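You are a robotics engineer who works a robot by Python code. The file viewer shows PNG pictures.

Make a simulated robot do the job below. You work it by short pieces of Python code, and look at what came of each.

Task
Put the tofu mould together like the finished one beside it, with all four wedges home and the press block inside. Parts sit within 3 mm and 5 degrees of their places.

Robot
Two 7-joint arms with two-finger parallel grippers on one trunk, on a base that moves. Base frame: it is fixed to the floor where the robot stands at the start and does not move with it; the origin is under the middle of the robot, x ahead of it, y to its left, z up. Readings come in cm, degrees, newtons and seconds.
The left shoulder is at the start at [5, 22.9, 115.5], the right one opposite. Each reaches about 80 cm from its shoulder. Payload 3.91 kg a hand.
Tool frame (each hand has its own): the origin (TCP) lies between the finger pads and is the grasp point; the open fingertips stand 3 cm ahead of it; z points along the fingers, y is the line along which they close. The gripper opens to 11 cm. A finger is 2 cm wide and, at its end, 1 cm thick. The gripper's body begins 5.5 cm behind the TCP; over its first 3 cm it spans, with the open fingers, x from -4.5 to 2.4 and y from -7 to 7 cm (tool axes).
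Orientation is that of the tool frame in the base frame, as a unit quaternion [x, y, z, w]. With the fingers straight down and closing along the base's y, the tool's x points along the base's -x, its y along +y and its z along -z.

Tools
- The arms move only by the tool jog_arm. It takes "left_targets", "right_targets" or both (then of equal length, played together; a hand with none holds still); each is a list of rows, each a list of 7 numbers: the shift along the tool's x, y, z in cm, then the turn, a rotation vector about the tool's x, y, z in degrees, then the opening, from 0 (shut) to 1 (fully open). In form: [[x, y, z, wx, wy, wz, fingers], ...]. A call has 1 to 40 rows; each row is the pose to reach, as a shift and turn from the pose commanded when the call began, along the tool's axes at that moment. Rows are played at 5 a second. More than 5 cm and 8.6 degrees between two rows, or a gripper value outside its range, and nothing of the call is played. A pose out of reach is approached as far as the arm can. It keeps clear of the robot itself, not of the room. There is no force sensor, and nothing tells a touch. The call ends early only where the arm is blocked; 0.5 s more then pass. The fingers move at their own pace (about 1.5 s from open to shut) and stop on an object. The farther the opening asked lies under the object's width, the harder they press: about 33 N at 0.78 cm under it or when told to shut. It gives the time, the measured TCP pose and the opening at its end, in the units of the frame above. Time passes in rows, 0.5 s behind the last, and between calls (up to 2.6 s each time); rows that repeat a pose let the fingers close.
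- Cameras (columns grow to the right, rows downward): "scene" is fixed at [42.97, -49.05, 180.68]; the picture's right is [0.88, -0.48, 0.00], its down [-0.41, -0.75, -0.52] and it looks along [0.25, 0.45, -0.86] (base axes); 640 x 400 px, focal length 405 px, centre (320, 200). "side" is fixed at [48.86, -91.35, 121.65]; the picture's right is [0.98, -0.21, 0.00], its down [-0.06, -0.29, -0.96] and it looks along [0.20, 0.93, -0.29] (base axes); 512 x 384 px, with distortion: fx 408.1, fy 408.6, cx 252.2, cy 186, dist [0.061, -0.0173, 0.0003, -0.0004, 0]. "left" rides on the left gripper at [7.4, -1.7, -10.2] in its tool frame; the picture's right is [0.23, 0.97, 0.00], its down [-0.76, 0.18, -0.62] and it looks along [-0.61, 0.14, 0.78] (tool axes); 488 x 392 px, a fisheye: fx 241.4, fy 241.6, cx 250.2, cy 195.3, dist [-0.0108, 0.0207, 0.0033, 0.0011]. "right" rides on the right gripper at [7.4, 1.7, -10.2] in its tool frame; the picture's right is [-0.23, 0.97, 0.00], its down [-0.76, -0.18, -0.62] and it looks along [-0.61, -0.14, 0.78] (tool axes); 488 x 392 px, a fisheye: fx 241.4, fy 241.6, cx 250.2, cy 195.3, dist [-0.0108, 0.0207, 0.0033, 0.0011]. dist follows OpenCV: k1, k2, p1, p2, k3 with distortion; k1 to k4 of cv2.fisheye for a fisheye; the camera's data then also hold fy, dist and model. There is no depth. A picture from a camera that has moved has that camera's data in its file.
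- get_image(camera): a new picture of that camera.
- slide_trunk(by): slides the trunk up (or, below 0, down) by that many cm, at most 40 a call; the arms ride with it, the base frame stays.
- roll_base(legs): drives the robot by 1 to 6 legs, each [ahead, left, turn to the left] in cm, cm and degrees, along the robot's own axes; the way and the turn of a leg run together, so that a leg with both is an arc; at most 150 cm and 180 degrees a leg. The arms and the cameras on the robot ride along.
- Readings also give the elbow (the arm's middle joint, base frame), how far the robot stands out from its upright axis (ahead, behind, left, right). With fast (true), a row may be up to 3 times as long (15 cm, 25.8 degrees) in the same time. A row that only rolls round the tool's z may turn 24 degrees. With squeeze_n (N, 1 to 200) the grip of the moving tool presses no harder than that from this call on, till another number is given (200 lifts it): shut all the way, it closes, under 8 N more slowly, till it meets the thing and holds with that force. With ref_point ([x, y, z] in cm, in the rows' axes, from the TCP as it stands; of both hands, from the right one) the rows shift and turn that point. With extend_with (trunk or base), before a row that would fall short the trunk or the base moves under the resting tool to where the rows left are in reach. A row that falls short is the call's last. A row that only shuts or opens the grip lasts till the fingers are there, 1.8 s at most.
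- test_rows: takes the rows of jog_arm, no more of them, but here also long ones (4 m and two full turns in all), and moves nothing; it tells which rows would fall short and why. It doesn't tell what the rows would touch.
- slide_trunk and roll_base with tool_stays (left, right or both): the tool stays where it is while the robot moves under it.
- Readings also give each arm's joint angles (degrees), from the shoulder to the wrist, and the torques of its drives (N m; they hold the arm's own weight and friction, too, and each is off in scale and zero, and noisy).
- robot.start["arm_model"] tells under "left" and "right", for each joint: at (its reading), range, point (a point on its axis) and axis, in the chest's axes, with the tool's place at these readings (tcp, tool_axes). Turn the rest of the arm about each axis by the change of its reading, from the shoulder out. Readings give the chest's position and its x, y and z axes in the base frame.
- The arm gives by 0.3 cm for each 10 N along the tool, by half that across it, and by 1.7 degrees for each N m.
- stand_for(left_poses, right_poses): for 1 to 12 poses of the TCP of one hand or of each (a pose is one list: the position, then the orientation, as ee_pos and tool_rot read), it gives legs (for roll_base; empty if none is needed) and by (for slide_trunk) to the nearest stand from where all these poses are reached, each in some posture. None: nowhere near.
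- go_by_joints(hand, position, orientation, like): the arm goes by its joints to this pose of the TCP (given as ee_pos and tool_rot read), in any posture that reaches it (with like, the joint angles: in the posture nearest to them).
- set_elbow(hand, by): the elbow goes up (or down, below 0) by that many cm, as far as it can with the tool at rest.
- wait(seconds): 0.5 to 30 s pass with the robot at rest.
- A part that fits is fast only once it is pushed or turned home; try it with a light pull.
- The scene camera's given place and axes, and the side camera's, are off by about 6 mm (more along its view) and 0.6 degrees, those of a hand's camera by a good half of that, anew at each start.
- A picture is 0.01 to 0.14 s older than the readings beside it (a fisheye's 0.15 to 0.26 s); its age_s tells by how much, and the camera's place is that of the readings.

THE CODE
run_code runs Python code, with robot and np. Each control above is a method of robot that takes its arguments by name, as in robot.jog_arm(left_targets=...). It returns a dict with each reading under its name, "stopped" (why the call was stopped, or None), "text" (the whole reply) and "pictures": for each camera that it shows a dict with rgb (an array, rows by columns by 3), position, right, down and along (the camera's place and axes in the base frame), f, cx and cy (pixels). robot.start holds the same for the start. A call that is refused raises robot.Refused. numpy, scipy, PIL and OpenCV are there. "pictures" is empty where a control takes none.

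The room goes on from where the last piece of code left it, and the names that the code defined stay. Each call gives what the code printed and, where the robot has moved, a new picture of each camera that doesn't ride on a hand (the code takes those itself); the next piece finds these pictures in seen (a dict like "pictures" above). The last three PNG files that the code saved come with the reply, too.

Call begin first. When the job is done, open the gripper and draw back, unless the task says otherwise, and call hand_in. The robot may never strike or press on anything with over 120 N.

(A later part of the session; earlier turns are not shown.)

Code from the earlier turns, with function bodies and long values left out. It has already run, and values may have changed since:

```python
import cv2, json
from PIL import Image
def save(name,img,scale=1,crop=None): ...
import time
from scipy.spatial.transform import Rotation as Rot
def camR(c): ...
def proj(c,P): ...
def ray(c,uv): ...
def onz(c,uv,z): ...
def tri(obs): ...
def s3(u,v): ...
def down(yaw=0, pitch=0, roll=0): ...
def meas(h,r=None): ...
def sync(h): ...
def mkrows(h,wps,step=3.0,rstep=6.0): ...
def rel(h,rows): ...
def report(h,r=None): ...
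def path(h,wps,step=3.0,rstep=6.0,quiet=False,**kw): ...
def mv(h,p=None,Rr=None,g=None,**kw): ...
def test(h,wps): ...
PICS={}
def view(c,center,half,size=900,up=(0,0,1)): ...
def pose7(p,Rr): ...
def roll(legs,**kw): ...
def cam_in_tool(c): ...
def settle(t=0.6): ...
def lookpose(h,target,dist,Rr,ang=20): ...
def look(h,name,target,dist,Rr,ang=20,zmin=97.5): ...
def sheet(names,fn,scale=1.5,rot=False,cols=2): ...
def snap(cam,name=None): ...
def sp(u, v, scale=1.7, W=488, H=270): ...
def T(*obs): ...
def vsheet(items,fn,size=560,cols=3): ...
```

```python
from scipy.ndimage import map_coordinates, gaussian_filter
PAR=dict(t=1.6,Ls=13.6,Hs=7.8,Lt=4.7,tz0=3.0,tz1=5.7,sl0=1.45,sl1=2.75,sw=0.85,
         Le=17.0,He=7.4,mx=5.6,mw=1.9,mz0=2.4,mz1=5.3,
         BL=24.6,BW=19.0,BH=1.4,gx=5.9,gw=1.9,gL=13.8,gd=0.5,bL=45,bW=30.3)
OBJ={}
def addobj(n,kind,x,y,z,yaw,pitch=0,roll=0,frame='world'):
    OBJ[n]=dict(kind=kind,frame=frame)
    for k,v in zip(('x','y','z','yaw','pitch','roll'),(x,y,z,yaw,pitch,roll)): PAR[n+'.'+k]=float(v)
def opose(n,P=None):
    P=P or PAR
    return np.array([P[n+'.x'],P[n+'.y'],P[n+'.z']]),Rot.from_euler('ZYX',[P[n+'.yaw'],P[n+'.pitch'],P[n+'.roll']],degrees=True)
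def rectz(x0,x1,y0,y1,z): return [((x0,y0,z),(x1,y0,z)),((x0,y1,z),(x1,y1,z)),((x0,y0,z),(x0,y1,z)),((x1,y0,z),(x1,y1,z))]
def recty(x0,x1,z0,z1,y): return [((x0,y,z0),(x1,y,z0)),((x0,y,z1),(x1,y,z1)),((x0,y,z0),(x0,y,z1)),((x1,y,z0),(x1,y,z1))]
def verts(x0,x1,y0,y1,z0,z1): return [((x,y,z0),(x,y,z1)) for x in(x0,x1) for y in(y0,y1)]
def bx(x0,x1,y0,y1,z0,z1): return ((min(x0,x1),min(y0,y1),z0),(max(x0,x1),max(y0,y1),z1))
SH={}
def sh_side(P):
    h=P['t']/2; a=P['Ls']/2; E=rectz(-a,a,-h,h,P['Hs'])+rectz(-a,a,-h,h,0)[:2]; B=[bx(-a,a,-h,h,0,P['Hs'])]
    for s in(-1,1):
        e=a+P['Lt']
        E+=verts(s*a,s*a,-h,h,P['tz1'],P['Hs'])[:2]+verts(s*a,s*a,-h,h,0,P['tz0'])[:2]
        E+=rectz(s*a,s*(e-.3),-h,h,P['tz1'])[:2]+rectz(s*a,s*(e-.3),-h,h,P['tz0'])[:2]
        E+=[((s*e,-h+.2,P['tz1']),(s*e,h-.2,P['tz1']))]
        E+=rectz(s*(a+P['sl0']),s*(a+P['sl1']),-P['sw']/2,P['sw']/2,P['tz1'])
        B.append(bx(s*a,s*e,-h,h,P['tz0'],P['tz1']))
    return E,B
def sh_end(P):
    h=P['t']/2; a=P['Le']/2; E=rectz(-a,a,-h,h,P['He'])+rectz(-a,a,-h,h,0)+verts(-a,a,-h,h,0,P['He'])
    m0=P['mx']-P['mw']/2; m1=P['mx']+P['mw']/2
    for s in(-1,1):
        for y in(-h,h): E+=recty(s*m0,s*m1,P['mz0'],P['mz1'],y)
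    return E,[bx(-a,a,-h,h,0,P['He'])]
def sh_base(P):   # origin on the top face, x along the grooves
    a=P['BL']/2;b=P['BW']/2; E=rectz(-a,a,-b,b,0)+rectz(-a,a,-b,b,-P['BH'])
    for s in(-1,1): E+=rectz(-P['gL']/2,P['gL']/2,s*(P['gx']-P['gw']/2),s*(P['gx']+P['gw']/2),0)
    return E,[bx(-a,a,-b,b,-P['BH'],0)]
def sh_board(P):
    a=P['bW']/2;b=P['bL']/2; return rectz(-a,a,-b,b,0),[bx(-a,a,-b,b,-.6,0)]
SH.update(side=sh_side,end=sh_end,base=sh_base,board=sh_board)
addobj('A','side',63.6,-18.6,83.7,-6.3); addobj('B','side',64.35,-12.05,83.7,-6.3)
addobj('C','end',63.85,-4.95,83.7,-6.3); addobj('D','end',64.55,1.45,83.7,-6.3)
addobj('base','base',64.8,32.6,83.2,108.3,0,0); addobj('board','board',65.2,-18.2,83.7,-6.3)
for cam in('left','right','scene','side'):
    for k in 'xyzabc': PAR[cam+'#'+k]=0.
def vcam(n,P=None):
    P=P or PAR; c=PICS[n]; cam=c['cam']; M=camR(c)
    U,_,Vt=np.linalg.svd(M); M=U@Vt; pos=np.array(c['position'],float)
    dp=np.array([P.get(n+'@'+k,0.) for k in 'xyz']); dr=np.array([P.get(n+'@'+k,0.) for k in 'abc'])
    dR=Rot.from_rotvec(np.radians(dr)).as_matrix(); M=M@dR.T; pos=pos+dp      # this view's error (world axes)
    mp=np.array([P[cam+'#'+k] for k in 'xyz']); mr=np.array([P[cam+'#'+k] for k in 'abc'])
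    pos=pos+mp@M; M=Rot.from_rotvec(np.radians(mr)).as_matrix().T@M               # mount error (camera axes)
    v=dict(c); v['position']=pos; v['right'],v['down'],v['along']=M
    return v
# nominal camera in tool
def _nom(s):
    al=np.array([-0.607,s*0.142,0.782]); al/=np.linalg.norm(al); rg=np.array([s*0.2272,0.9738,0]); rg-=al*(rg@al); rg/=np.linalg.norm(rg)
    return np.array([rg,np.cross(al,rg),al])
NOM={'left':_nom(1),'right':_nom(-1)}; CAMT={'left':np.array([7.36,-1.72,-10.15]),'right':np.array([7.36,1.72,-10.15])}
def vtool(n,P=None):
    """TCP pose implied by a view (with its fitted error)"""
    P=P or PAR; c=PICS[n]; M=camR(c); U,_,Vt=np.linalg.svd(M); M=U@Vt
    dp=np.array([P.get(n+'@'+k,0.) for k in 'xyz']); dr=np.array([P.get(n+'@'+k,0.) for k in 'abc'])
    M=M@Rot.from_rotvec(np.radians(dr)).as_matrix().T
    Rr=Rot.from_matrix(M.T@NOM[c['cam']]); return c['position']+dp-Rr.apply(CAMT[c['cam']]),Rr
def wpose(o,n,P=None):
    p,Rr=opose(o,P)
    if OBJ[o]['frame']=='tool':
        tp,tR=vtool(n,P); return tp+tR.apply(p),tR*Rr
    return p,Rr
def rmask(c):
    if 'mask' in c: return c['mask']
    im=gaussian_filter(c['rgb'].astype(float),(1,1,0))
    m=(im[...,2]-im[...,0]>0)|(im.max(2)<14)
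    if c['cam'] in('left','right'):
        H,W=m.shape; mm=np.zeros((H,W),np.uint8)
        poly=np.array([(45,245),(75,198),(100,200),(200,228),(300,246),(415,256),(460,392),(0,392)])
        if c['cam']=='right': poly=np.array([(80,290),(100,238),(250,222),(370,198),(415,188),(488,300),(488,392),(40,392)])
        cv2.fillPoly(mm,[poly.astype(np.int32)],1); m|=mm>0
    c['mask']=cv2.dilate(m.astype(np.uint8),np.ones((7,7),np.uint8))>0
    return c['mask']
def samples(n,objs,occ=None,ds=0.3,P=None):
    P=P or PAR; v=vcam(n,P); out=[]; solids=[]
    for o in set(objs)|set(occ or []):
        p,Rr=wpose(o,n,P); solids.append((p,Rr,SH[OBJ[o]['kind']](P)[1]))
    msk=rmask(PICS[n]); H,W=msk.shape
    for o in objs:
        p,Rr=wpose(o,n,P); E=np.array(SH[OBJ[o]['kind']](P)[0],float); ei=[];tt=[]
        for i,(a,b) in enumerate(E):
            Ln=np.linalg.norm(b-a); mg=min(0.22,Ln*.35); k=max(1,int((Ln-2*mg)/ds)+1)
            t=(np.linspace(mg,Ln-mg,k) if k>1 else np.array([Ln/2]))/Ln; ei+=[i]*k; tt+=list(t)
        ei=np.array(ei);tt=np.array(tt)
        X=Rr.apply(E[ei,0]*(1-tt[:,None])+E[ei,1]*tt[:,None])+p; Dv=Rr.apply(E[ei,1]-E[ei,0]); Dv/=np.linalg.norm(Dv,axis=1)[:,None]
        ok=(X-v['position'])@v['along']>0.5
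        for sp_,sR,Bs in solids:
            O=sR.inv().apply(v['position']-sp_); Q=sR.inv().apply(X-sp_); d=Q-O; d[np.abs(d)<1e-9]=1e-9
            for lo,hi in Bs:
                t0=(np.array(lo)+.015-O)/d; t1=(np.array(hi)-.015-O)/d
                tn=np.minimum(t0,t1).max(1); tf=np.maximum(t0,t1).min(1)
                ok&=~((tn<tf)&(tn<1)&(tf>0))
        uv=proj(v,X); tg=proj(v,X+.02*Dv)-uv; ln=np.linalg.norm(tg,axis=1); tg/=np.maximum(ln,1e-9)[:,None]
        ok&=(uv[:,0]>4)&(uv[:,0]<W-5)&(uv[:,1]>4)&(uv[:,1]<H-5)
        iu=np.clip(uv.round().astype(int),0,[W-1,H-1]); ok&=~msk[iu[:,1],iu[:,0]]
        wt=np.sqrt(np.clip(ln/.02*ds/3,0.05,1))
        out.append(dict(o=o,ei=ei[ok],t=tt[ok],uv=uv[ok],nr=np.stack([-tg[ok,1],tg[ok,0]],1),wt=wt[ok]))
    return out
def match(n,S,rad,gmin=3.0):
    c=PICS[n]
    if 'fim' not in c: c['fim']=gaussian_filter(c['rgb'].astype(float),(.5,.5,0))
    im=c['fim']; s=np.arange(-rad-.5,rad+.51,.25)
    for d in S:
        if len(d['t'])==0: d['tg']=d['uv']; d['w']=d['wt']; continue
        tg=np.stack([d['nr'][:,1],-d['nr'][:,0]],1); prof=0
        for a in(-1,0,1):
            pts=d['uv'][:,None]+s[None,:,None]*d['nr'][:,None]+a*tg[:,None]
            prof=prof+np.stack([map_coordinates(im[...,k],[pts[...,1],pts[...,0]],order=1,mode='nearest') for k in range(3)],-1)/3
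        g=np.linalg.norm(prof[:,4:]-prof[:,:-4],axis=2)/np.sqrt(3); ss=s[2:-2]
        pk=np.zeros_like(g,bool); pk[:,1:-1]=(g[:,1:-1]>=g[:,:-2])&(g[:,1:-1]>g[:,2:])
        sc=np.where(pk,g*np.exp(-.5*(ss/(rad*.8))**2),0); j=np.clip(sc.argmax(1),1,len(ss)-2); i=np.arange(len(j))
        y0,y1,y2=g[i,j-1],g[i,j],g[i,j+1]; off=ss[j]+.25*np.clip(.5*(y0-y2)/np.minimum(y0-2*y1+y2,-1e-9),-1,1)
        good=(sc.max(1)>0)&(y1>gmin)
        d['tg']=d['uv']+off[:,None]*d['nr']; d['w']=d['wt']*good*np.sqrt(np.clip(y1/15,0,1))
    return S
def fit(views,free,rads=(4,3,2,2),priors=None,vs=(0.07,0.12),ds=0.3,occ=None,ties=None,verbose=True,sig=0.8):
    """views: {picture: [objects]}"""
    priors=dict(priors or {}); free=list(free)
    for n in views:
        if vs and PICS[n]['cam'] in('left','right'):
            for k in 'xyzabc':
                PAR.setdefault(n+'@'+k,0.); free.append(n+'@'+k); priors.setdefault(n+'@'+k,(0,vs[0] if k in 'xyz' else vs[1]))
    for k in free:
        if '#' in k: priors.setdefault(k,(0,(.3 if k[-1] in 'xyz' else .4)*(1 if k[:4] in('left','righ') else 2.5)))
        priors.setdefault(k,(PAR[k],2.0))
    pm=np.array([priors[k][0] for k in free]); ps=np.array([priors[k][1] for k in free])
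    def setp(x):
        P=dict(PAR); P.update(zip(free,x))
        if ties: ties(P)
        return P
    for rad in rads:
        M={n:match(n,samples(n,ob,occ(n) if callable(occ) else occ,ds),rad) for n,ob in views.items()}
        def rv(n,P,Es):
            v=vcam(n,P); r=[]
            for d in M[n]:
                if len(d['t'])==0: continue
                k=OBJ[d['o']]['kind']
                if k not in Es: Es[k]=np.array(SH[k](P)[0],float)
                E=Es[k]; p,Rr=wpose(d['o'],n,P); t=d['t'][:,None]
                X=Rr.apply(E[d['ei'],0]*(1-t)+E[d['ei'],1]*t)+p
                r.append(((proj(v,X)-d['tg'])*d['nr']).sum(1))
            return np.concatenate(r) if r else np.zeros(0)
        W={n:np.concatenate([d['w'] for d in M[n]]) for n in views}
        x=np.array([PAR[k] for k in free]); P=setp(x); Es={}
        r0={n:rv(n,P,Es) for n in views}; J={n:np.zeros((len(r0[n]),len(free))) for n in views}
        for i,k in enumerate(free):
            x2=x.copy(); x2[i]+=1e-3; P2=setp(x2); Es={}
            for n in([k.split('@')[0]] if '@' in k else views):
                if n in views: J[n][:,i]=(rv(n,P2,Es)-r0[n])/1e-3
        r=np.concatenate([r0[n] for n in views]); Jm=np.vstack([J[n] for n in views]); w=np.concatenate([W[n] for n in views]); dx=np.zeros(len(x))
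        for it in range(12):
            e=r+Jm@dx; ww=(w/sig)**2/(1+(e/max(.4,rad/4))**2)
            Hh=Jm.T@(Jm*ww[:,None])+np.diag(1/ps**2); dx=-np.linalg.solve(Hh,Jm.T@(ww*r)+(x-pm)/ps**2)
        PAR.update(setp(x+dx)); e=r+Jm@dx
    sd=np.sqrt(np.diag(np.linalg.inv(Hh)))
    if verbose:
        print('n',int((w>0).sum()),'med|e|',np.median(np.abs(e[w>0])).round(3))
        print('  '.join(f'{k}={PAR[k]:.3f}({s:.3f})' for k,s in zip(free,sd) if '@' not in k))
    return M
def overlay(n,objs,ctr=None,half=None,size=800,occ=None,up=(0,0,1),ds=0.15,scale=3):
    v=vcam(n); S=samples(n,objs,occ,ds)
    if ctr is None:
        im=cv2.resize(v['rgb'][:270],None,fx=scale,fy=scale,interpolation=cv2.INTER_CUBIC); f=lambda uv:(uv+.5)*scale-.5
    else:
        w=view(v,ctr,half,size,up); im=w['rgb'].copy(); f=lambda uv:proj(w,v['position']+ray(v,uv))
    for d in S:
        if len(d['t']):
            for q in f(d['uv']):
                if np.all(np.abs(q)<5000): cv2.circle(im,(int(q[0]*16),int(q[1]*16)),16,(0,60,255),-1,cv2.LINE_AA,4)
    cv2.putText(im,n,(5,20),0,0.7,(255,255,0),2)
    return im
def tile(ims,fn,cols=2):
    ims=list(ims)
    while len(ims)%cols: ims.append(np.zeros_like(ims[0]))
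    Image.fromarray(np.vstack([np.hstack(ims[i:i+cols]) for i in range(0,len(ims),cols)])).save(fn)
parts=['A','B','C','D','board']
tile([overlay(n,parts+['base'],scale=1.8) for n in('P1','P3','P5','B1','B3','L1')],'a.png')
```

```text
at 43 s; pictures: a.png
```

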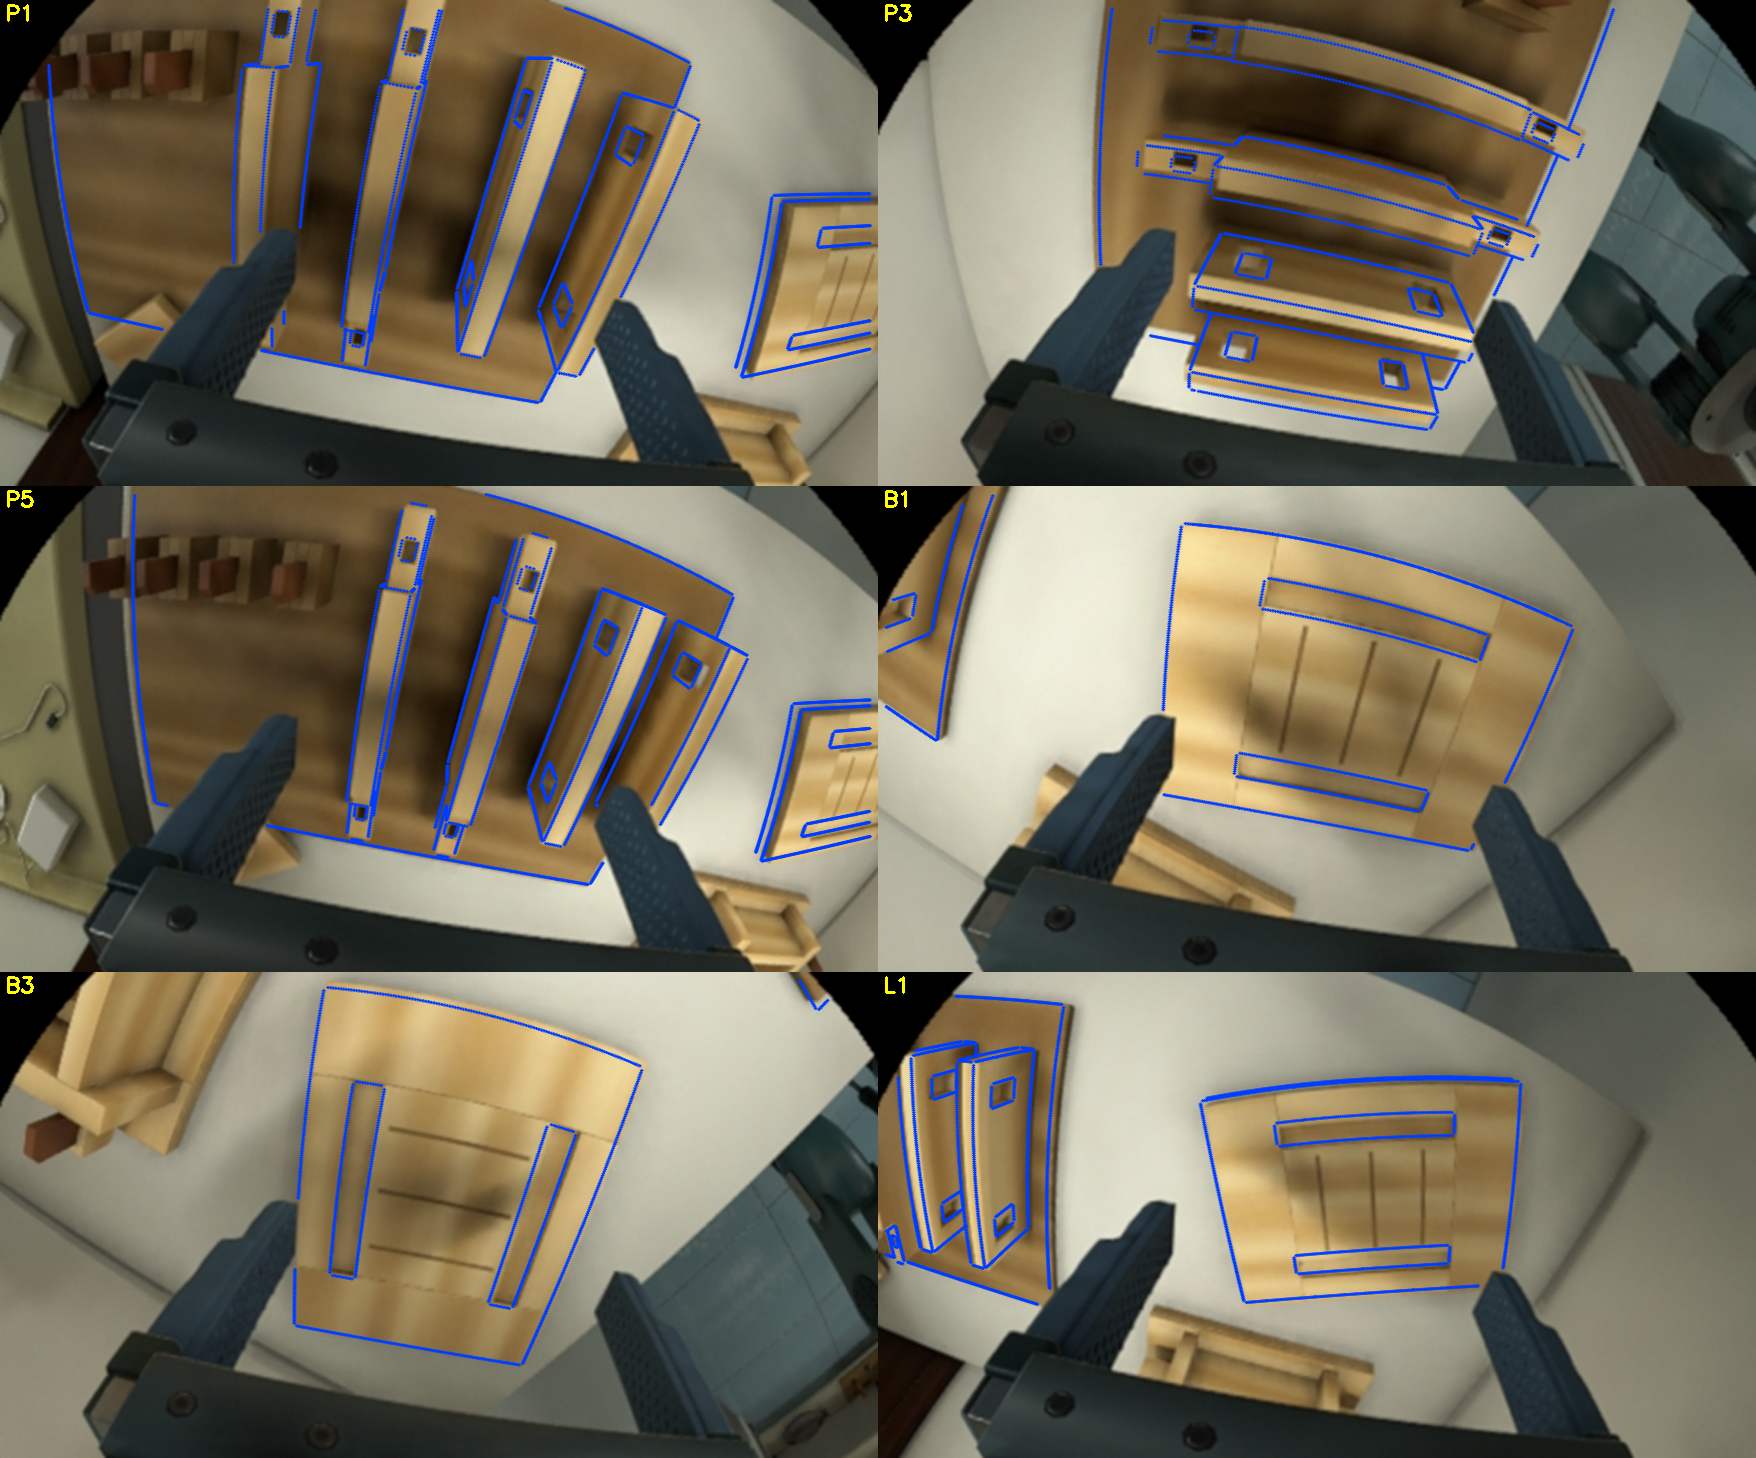

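```python
def pk(o,ks='x y yaw'): return [o+'.'+k for k in ks.split()]
def ties0(P):
    for o in 'ABCD':
        if OBJ[o]['frame']=='world' and OBJ[o].get('on','board')=='board': P[o+'.z']=P['board.z']
mountL=['left#'+k for k in 'xyzabc']
V1={n:parts for n in('P1','P2','P3','P4','P5','P6','W1','W2')}
t0=time.time()
fr=mountL+sum([pk(o) for o in parts],[])+['board.z']
fit(V1,fr,rads=(6,4),ties=ties0)
dims1='t Ls Hs Lt tz0 tz1 sl0 sl1 sw Le He mx mw mz0 mz1 bL bW'.split()
fit(V1,fr+dims1,rads=(4,3,2,2),ties=ties0)
PAR.update({'base.z':84.3,'BL':23.6,'BW':18.2,'gx':5.6,'gL':13.2,'base.x':64.6,'base.y':32.3})
V2={n:['base'] for n in('B1','B2','B3','L1')}
fit(V2,pk('base','x y z yaw')+'BL BW'.split(),rads=(8,6,4,3))
print(time.time()-t0)
tile([overlay(n,parts+['base'],scale=1.8) for n in('P1','P3','P5','B1','B3','L1')],'a.png')
```

```text
n 8622 med|e| 0.327
left#x=-0.235(0.043)  left#y=0.142(0.188)  left#z=0.145(0.233)  left#a=-0.350(0.052)  left#b=0.023(0.104)  left#c=0.192(0.122)  A.x=64.009(0.045)  A.y=-18.584(0.041)  A.yaw=-6.269(0.155)  B.x=64.707(0.042)  B.y=-12.171(0.042)  B.yaw=-6.389(0.154)  C.x=64.106(0.046)  C.y=-5.340(0.042)  C.yaw=-6.451(0.153)  D.x=64.844(0.055)  D.y=1.206(0.043)  D.yaw=-6.351(0.154)  board.x=65.529(0.046)  board.y=-18.647(0.045)  board.yaw=-6.447(0.148)  board.z=83.943(0.297)
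n 8481 med|e| 0.162
left#x=-0.181(0.043)  left#y=0.148(0.188)  left#z=0.103(0.233)  left#a=-0.229(0.053)  left#b=-0.101(0.103)  left#c=-0.034(0.122)  A.x=63.690(0.046)  A.y=-18.612(0.045)  A.yaw=-6.305(0.154)  B.x=64.396(0.044)  B.y=-12.141(0.042)  B.yaw=-6.345(0.152)  C.x=64.145(0.048)  C.y=-5.247(0.045)  C.yaw=-6.286(0.152)  D.x=64.874(0.057)  D.y=1.401(0.055)  D.yaw=-6.252(0.154)  board.x=65.605(0.051)  board.y=-18.823(0.051)  board.yaw=-6.330(0.147)  board.z=83.505(0.307)  t=1.596(0.005)  Ls=12.959(0.040)  Hs=7.980(0.033)  Lt=4.675(0.024)  tz0=3.526(0.031)  tz1=6.480(0.031)  sl0=1.545(0.018)  sl1=2.795(0.019)  sw=0.747(0.016)  Le=17.170(0.050)  He=7.466(0.028)  mx=5.811(0.021)  mw=1.728(0.027)  mz0=3.034(0.047)  mz1=6.122(0.035)  bL=45.862(0.130)  bW=30.769(0.087)
n 1883 med|e| 0.226
base.x=64.816(0.045)  base.y=32.190(0.046)  base.z=84.992(0.045)  base.yaw=108.333(0.071)  BL=23.361(0.029)  BW=17.883(0.019)
9.242354154586792
at 43 s; pictures: a.png
```

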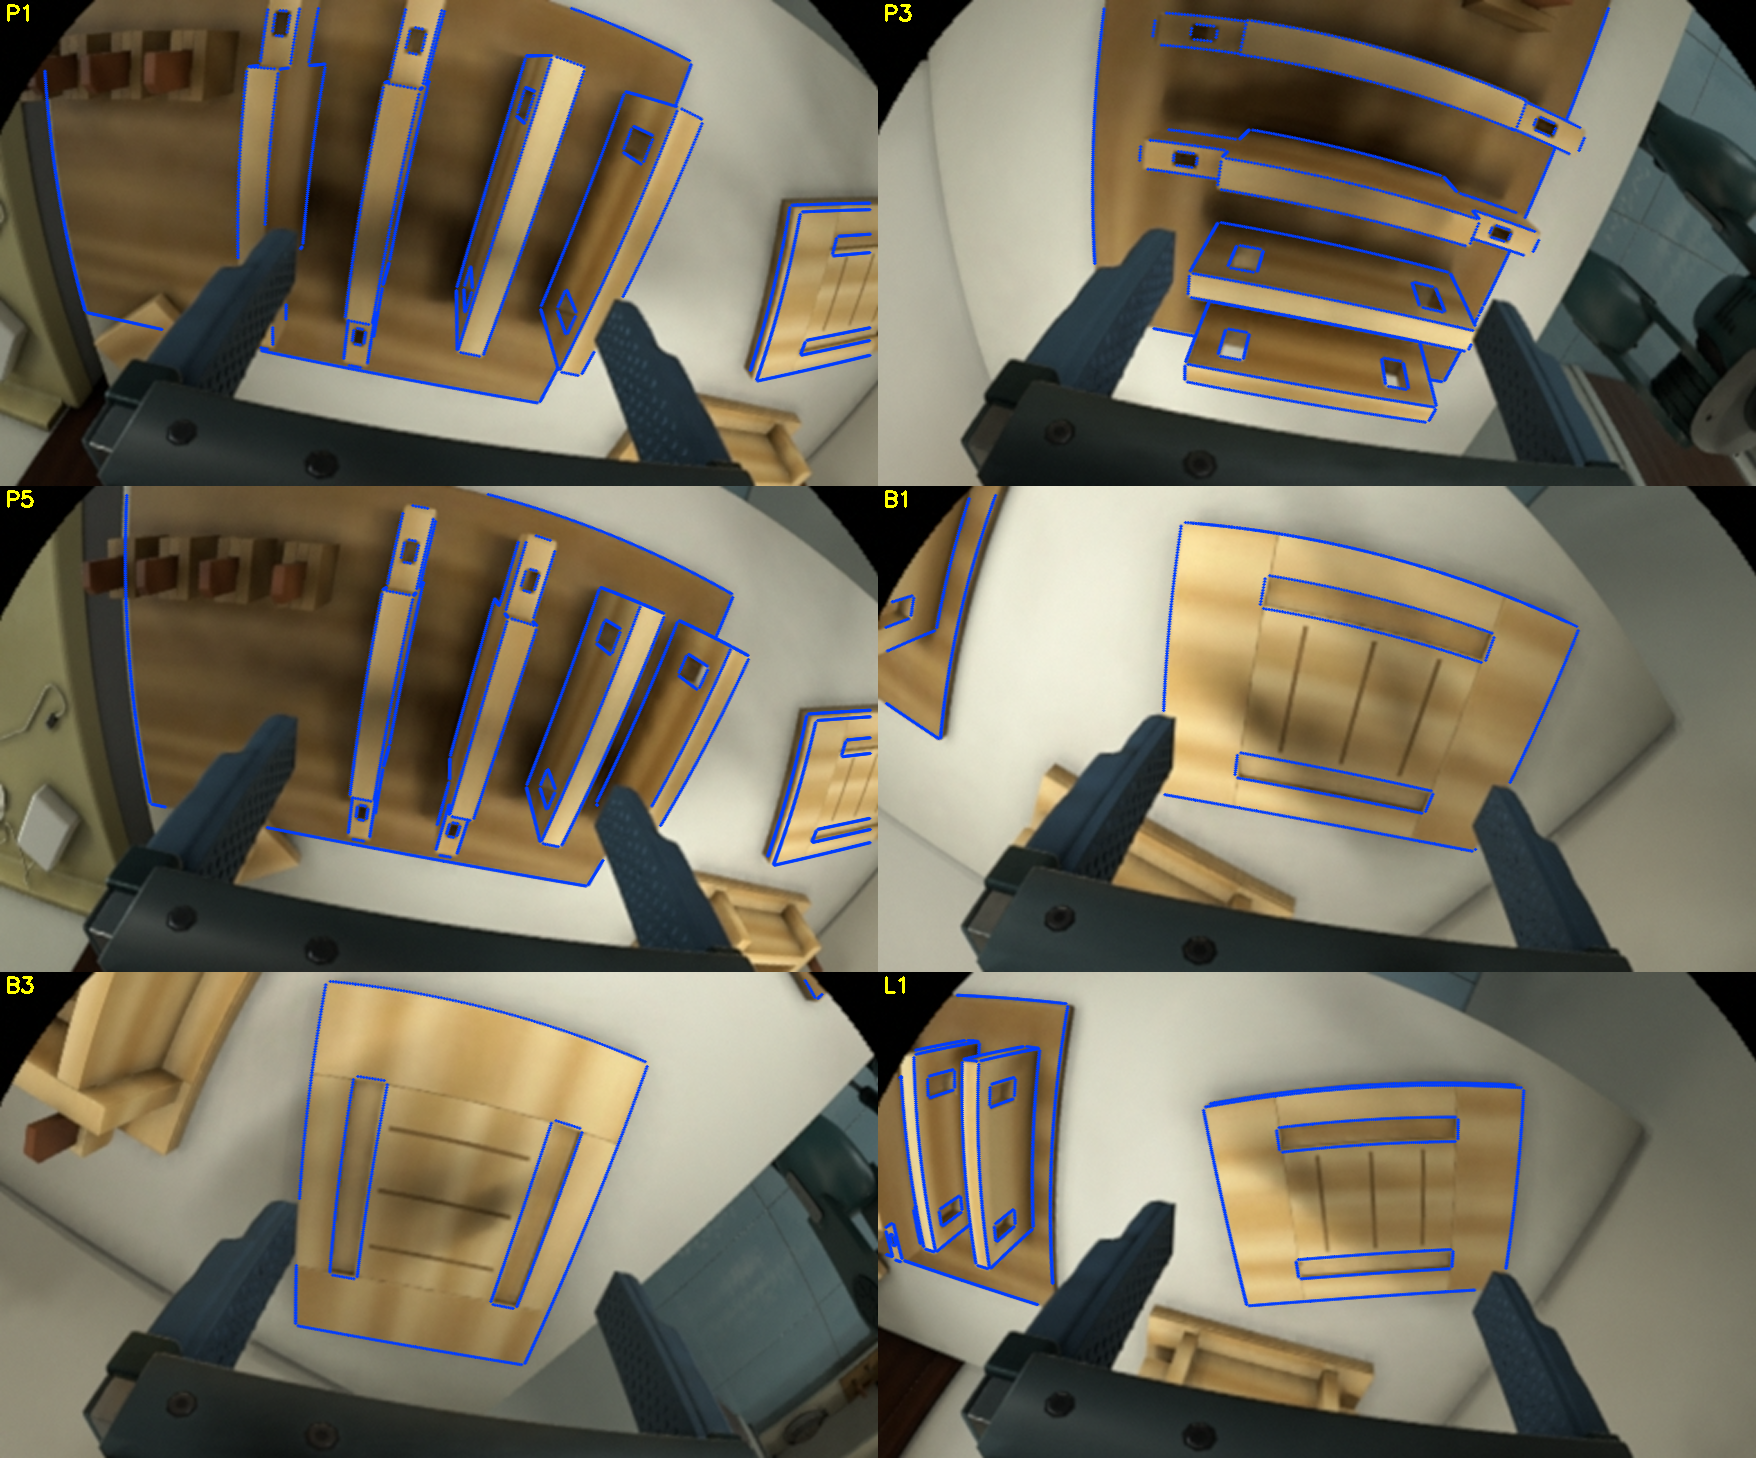

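```python
def lookt(h,name,target,dist,Rr,ang=20,zmin=97.5):
    p=lookpose(h,target,dist,Rr,ang); r=robot.test_rows(**{h+'_targets':rel(h,mkrows(h,[(p,Rr)],30,45))})
    if 'every row' not in r['text']: print(name,p,r['text']); return
    return look(h,name,target,dist,Rr,ang,zmin)
lookt('left','B4',(65,32,84.5),26,down(60,25))
lookt('left','B5',(65,32,84.5),26,down(18,0,25))
lookt('left','B6',(65,32,84.5),26,down(18,-15,-20))
mv('left',(68,28,106),down(10,10))
lookt('left','F1',(90,26,90),26,down(5,15),zmin=102)
lookt('left','F2',(89,20,90),26,down(45,15),zmin=102)
sheet(['B4','B5','B6']+[n for n in('F1','F2') if n in PICS],'a.png',1.7)
```

```text
Traceback (most recent call last):
  File "code16", line 6, in <module>
    lookt('left','B4',(65,32,84.5),26,down(60,25))
    ~~~~~^^^^^^^^^^^^^^^^^^^^^^^^^^^^^^^^^^^^^^^^^
  File "code16", line 5, in lookt
    return look(h,name,target,dist,Rr,ang,zmin)
  File "code9", line 15, in look
    assert min(tips)>=zmin-3,(p,tips)
           ^^^^^^^^^^^^^^^^^
AssertionError: (array([61.643, 25.607, 96.894]), [np.float64(94.17501103364381), np.float64(94.17501103364381)])
at 43 s; pictures: scene, side
```

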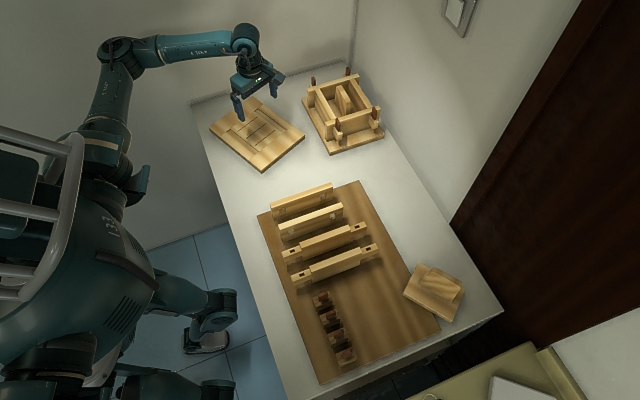

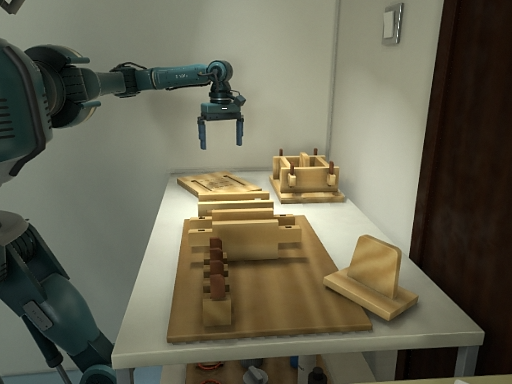

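```python
lookt('left','B4',(65,32,84.5),26,down(60,25),zmin=93)
lookt('left','B5',(65,32,84.5),26,down(18,0,28),zmin=93)
lookt('left','B6',(65,30,84.5),24,down(18,-18,0),zmin=93)
mv('left',(68,28,106),down(10,10))
lookt('left','F1',(90,26,90),27,down(5,15),zmin=102)
lookt('left','F2',(89,20,90),27,down(45,15),zmin=102)
sheet(['B4','B5','B6']+[n for n in('F1','F2') if n in PICS],'a.png',1.7)
```

```text
left t 45.3 pos [61.53 25.55 96.71] err [-0.113 -0.057 -0.184] roterr [ 0.07  0.11 -0.12] open 11.0 J [91.0, 96.8, -92.9, 126.6, -114.1, 98.7, -67.3] elb [38.48, 41.81, 115.0] stopped None
left t 48.1 pos [65.95 24.96 96.97] err [ 0.037 -0.018 -0.004] roterr [-0.47  0.02  0.17] open 11.0 J [89.0, 79.1, -91.9, 101.2, -102.9, 112.1, -117.4] elb [46.72, 37.19, 115.52] stopped None
left t 50.4 pos [68.07 30.62 96.52] err [-0.042 -0.249  0.028] roterr [-0.21 -0.31  0.23] open 11.0 J [86.6, 84.8, -87.9, 75.9, -79.6, 103.3, -145.1] elb [44.22, 38.73, 115.43] stopped None
left t 52.4 pos [ 67.93  28.09 106.14] err [-0.07  0.09  0.14] roterr [ 0.04 -0.02  0.14] open 11.0 J [94.1, 94.6, -76.8, 102.4, -93.5, 99.5, -138.5] elb [39.26, 41.36, 115.91] stopped None
left t 54.1 pos [ 84.58  25.27 104.49] err [0.045 0.117 0.21 ] roterr [-0.22  0.04  0.17] open 11.0 J [92.2, 67.0, -79.0, 61.6, -101.3, 88.2, -156.6] elb [51.21, 32.34, 116.92] stopped None
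left t 56.5 pos [ 85.27  15.82 104.38] err [-0.087 -0.018  0.1  ] roterr [-0.13  0.02  0.05] open 11.0 J [94.4, 52.2, -82.8, 58.3, -107.9, 96.4, -106.7] elb [55.62, 25.44, 117.47] stopped None
at 57 s; pictures: scene, side, a.png
```

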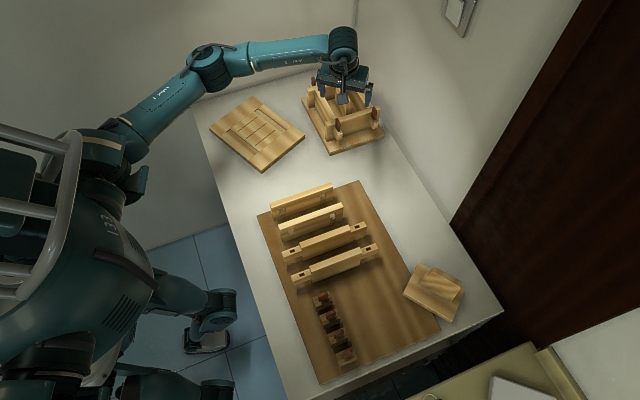

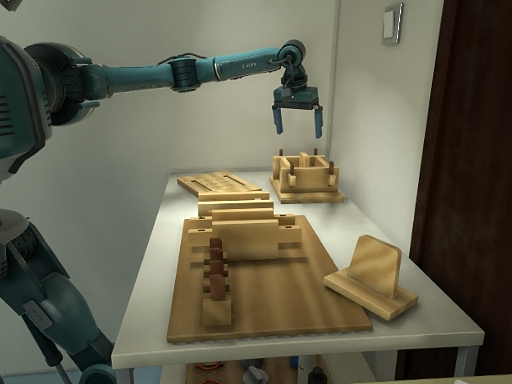

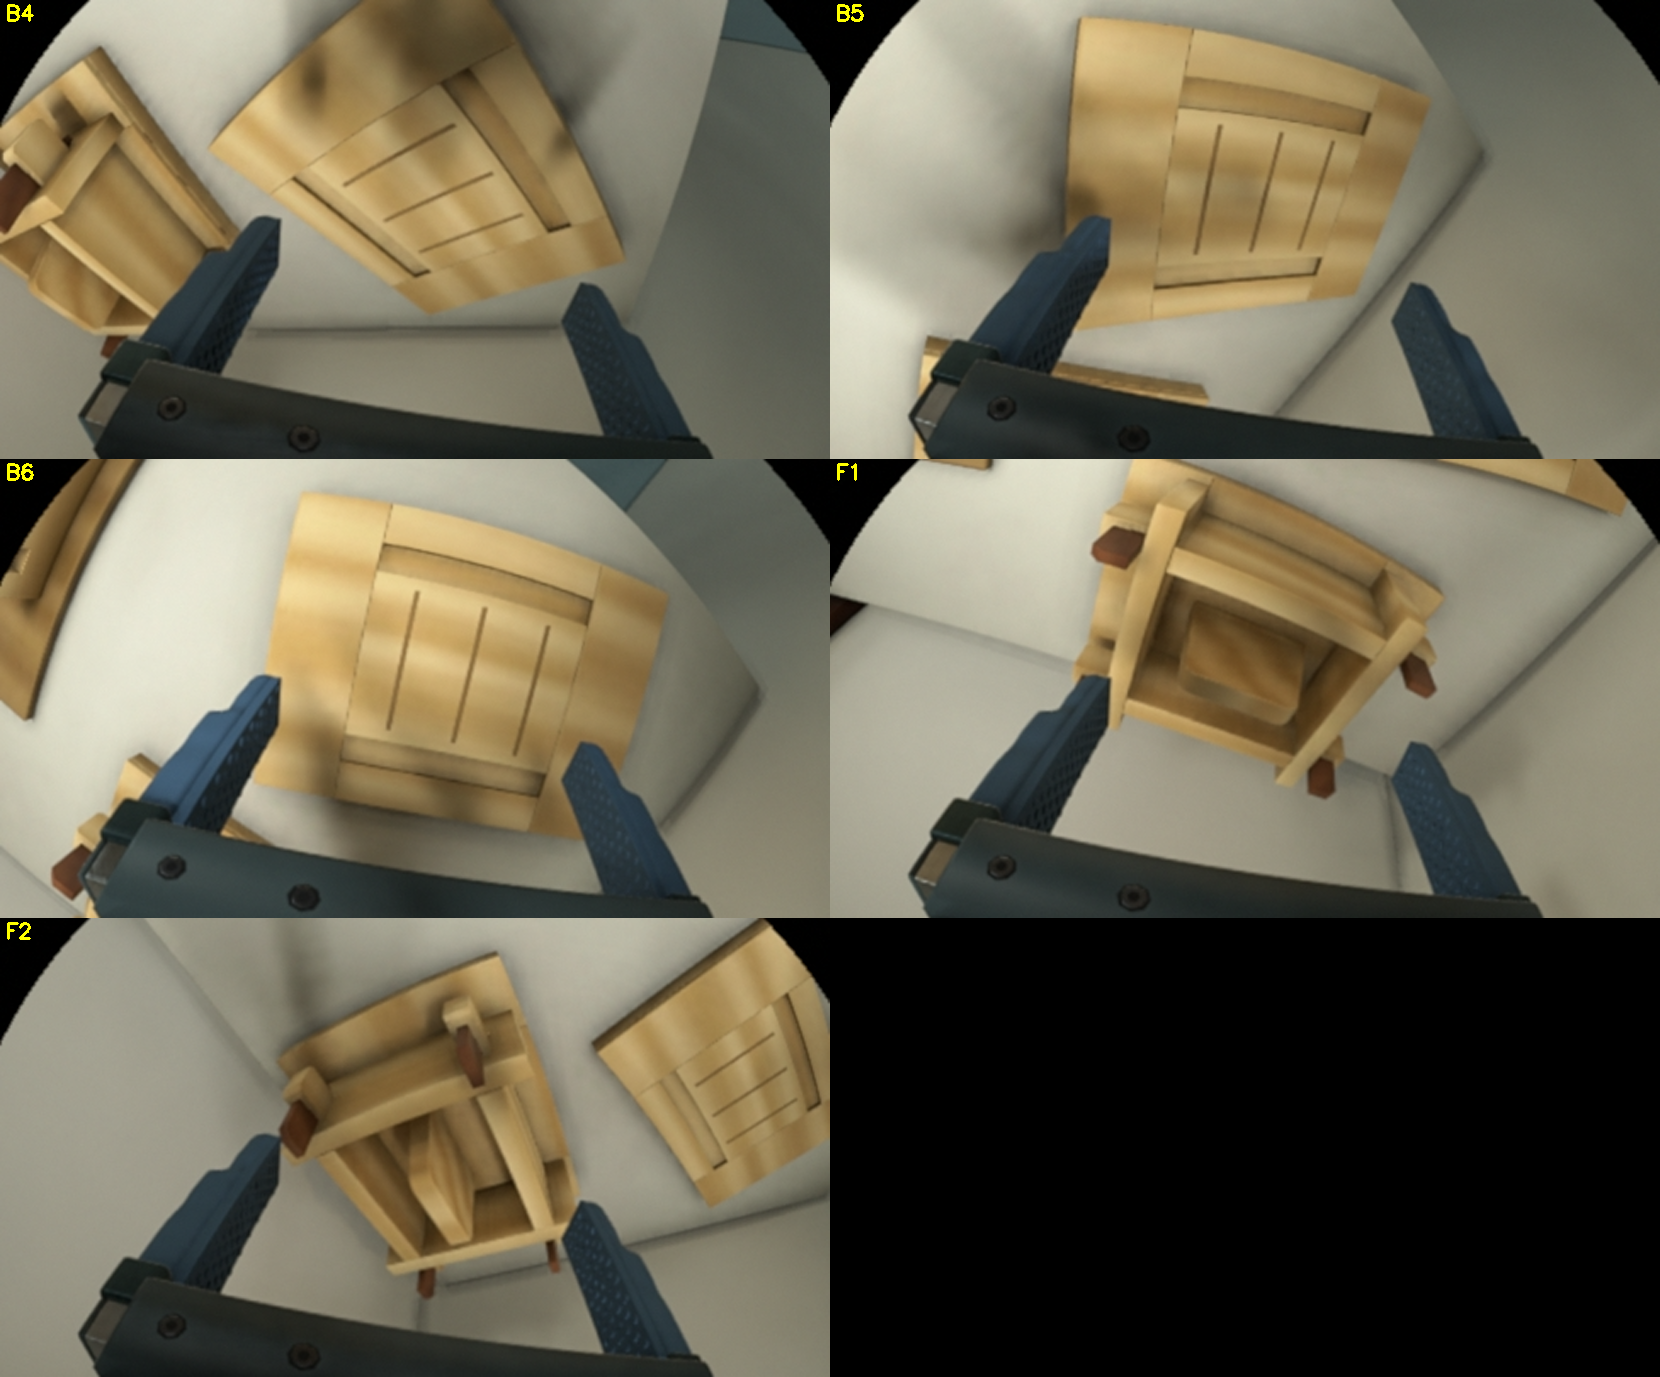

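```python
mv('left',(76,16,106),down(15,30))
lookt('left','F3',(85.5,18.5,92),22,down(8,45),zmin=98)
vsheet([('F3',(85.5,18,92),6),('F3',(87,33,92),6),('F1',(85.5,18,92),6),('F2',(85.5,18,92),6),('F2',(97,17,92),6),('L2',(85.5,18,92),6)],'a.png')
save('b.png',PICS['F3']['rgb'][::-1,::-1],2.5)
```

```text
left t 58.8 pos [ 75.93  15.71 106.21] err [-0.07 -0.29  0.21] roterr [-0.05 -0.29 -0.03] open 11.0 J [93.9, 76.3, -81.7, 105.4, -113.8, 89.7, -113.6] elb [47.74, 35.85, 116.27] stopped None
left t 59.8 pos [78.19 17.16 99.45] err [ 0.04  -0.327 -0.013] roterr [-0.32  0.07 -0.06] open 11.0 J [83.3, 82.6, -87.5, 110.7, -134.2, 66.8, -108.9] elb [45.38, 38.33, 114.84] stopped None
at 60 s; pictures: scene, side, a.png, b.png
```

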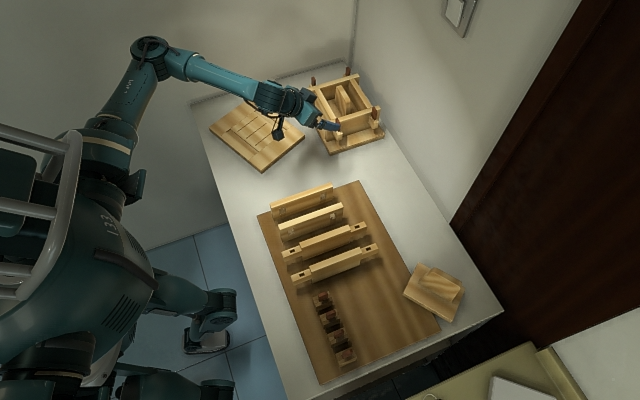

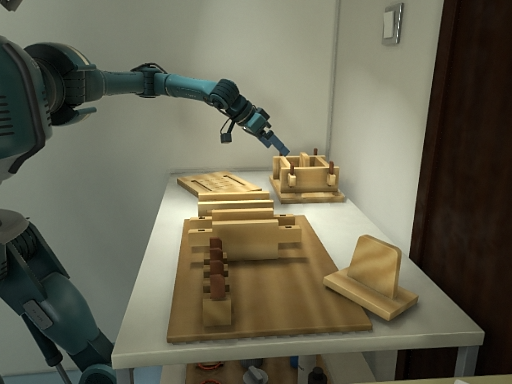

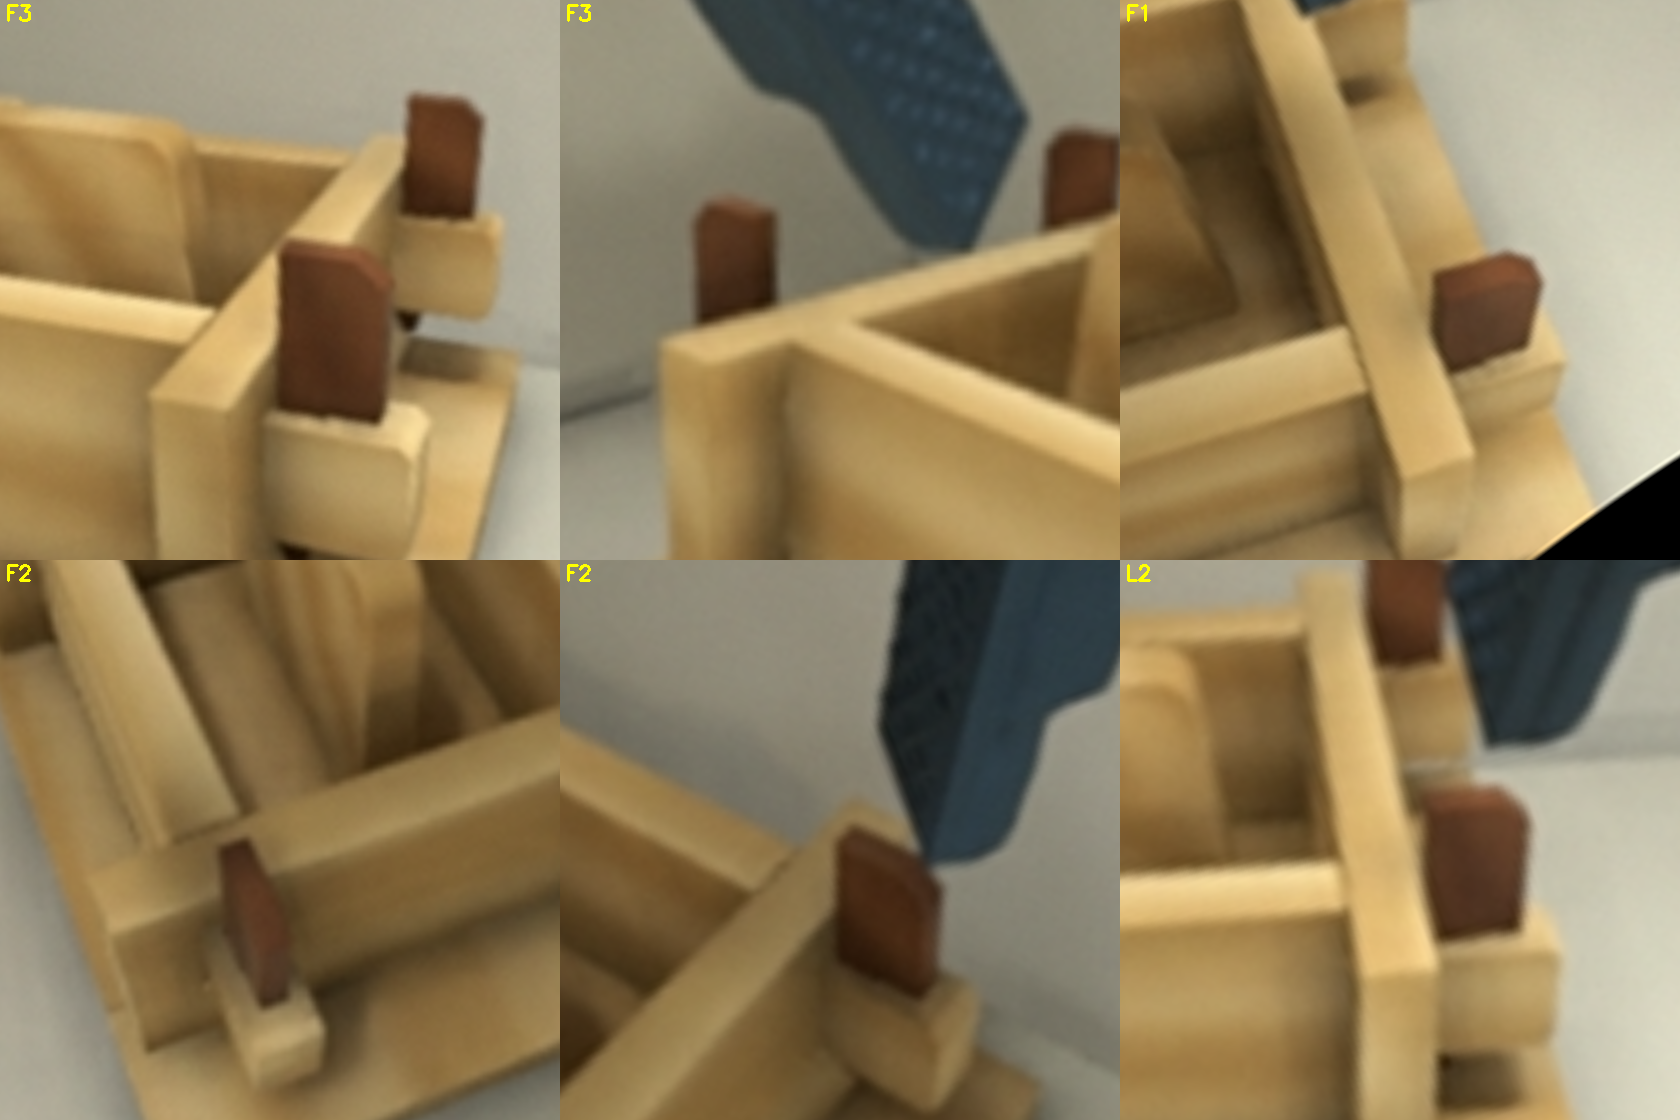

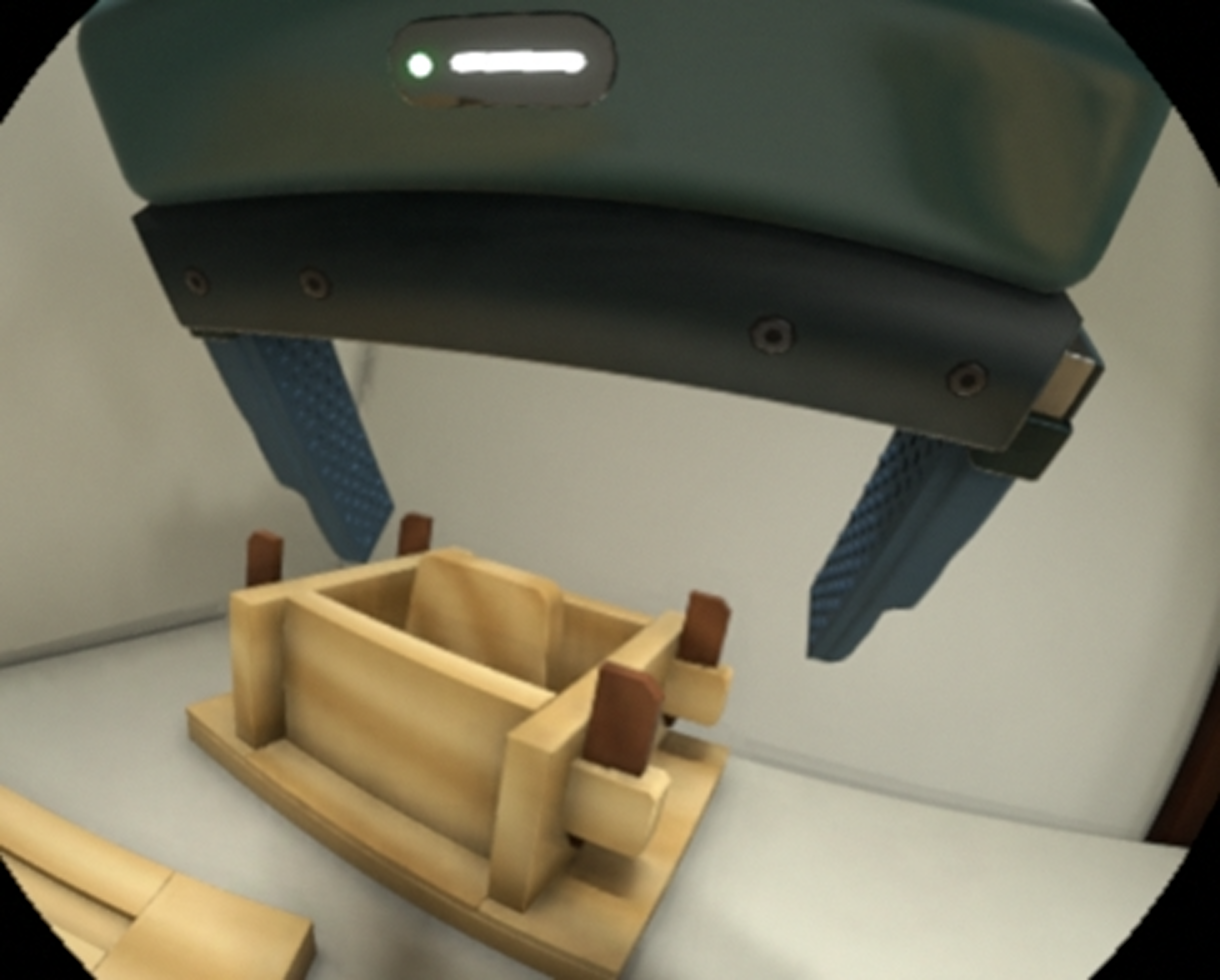

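```python
mv('left',(68,14,106),down(15,15))
PAR.update(wt=0.65,hh=4.0,hw=2.0,hw0=1.9,ch=0.5,chz=0.5,shl=3.8,sh1=1.2,sh0=0.7,fe=0.,fw=0.,fwz=0.,fs=5.8)
def wprofile(P): return [(0,-P['shl']),(0,0),(0,P['hh']),(P['hw']-P['ch'],P['hh']),(P['hw'],P['hh']-P['chz']),(P['hw0'],0),(P['sh1'],0),(P['sh0'],-P['shl'])]
def sh_whead(P):  # origin: straight back edge at shoulder height; x outward
    h=P['wt']/2; pr=wprofile(P)[1:6]; E=[]
    for (a,b),(c,d) in zip(pr[:-1],pr[1:]):
        for y in(-h,h): E.append(((a,y,b),(c,y,d)))
    for a,b in pr[1:4]: E.append(((a,-h,b),(a,h,b)))
    return E,[bx(0,min(P['hw0'],P['hw']),-h,h,0,P['hh']-P['chz']),bx(0,P['hw']-P['ch'],-h,h,0,P['hh'])]
SH['whead']=sh_whead
addobj('Fb','base',91.3,26.3,84.5,84)
for n in('FA','FB'): addobj(n,'side',0,0,0,0)
for n in('FC','FD'): addobj(n,'end',0,0,0,0)
for i in range(4): addobj(f'FW{i}','whead',0,0,0,0)
def place(P,o,parent,x,y,z,yaw):
    a=np.radians(P[parent+'.yaw']); c,s=np.cos(a),np.sin(a)
    P[o+'.x']=P[parent+'.x']+c*x-s*y; P[o+'.y']=P[parent+'.y']+s*x+c*y; P[o+'.z']=P[parent+'.z']+z; P[o+'.yaw']=P[parent+'.yaw']+yaw
def tiesF(P):
    ties0(P); P['Fb.z']=P['base.z']
    place(P,'FA','Fb',0,P['gx'],-P['gd'],0); place(P,'FB','Fb',0,-P['gx'],-P['gd'],0)
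    e=P['Ls']/2+P['t']/2+P['fe']
    place(P,'FC','Fb',e,0,0,90); place(P,'FD','Fb',-e,0,0,90)
    for i,(sx,sy) in enumerate(((1,1),(1,-1),(-1,1),(-1,-1))):
        place(P,f'FW{i}','Fb',sx*(e+P['t']/2+P['fw']),sy*P['gx'],P['tz1']-P['gd']+P['fwz'],0 if sx>0 else 180)
PAR.update({'base.z':84.4,'BL':23.9,'BW':18.3,'gx':5.8,'gL':13.2,'gw':1.8})
V2={n:['base'] for n in('B1','B2','B3','B4','B5','B6','L1')}
dimsB='BL BW BH gx gw gL'.split()
fit(V2,pk('base','x y z yaw')+dimsB,rads=(6,4,3,2))
tiesF(PAR)
fin=['Fb','FA','FB','FC','FD']; finW=[f'FW{i}' for i in range(4)]
tile([overlay(n,fin+finW+['base'],scale=1.8) for n in('F1','F2','F3','L2')],'a.png')
```

```text
left t 62.4 pos [ 67.73  14.03 106.09] err [-0.27  0.03  0.09] roterr [ 0.06 -0.17 -0.28] open 11.0 J [94.5, 78.4, -78.1, 113.1, -97.5, 100.2, -108.2] elb [46.96, 36.59, 116.45] stopped None
n 3236 med|e| 0.143
base.x=64.920(0.038)  base.y=32.399(0.055)  base.z=84.135(0.108)  base.yaw=108.380(0.053)  BL=24.151(0.100)  BW=18.507(0.077)  BH=0.004(0.015)  gx=5.800(2.000)  gw=1.800(2.000)  gL=13.200(2.000)
at 62 s; pictures: scene, side, a.png
```

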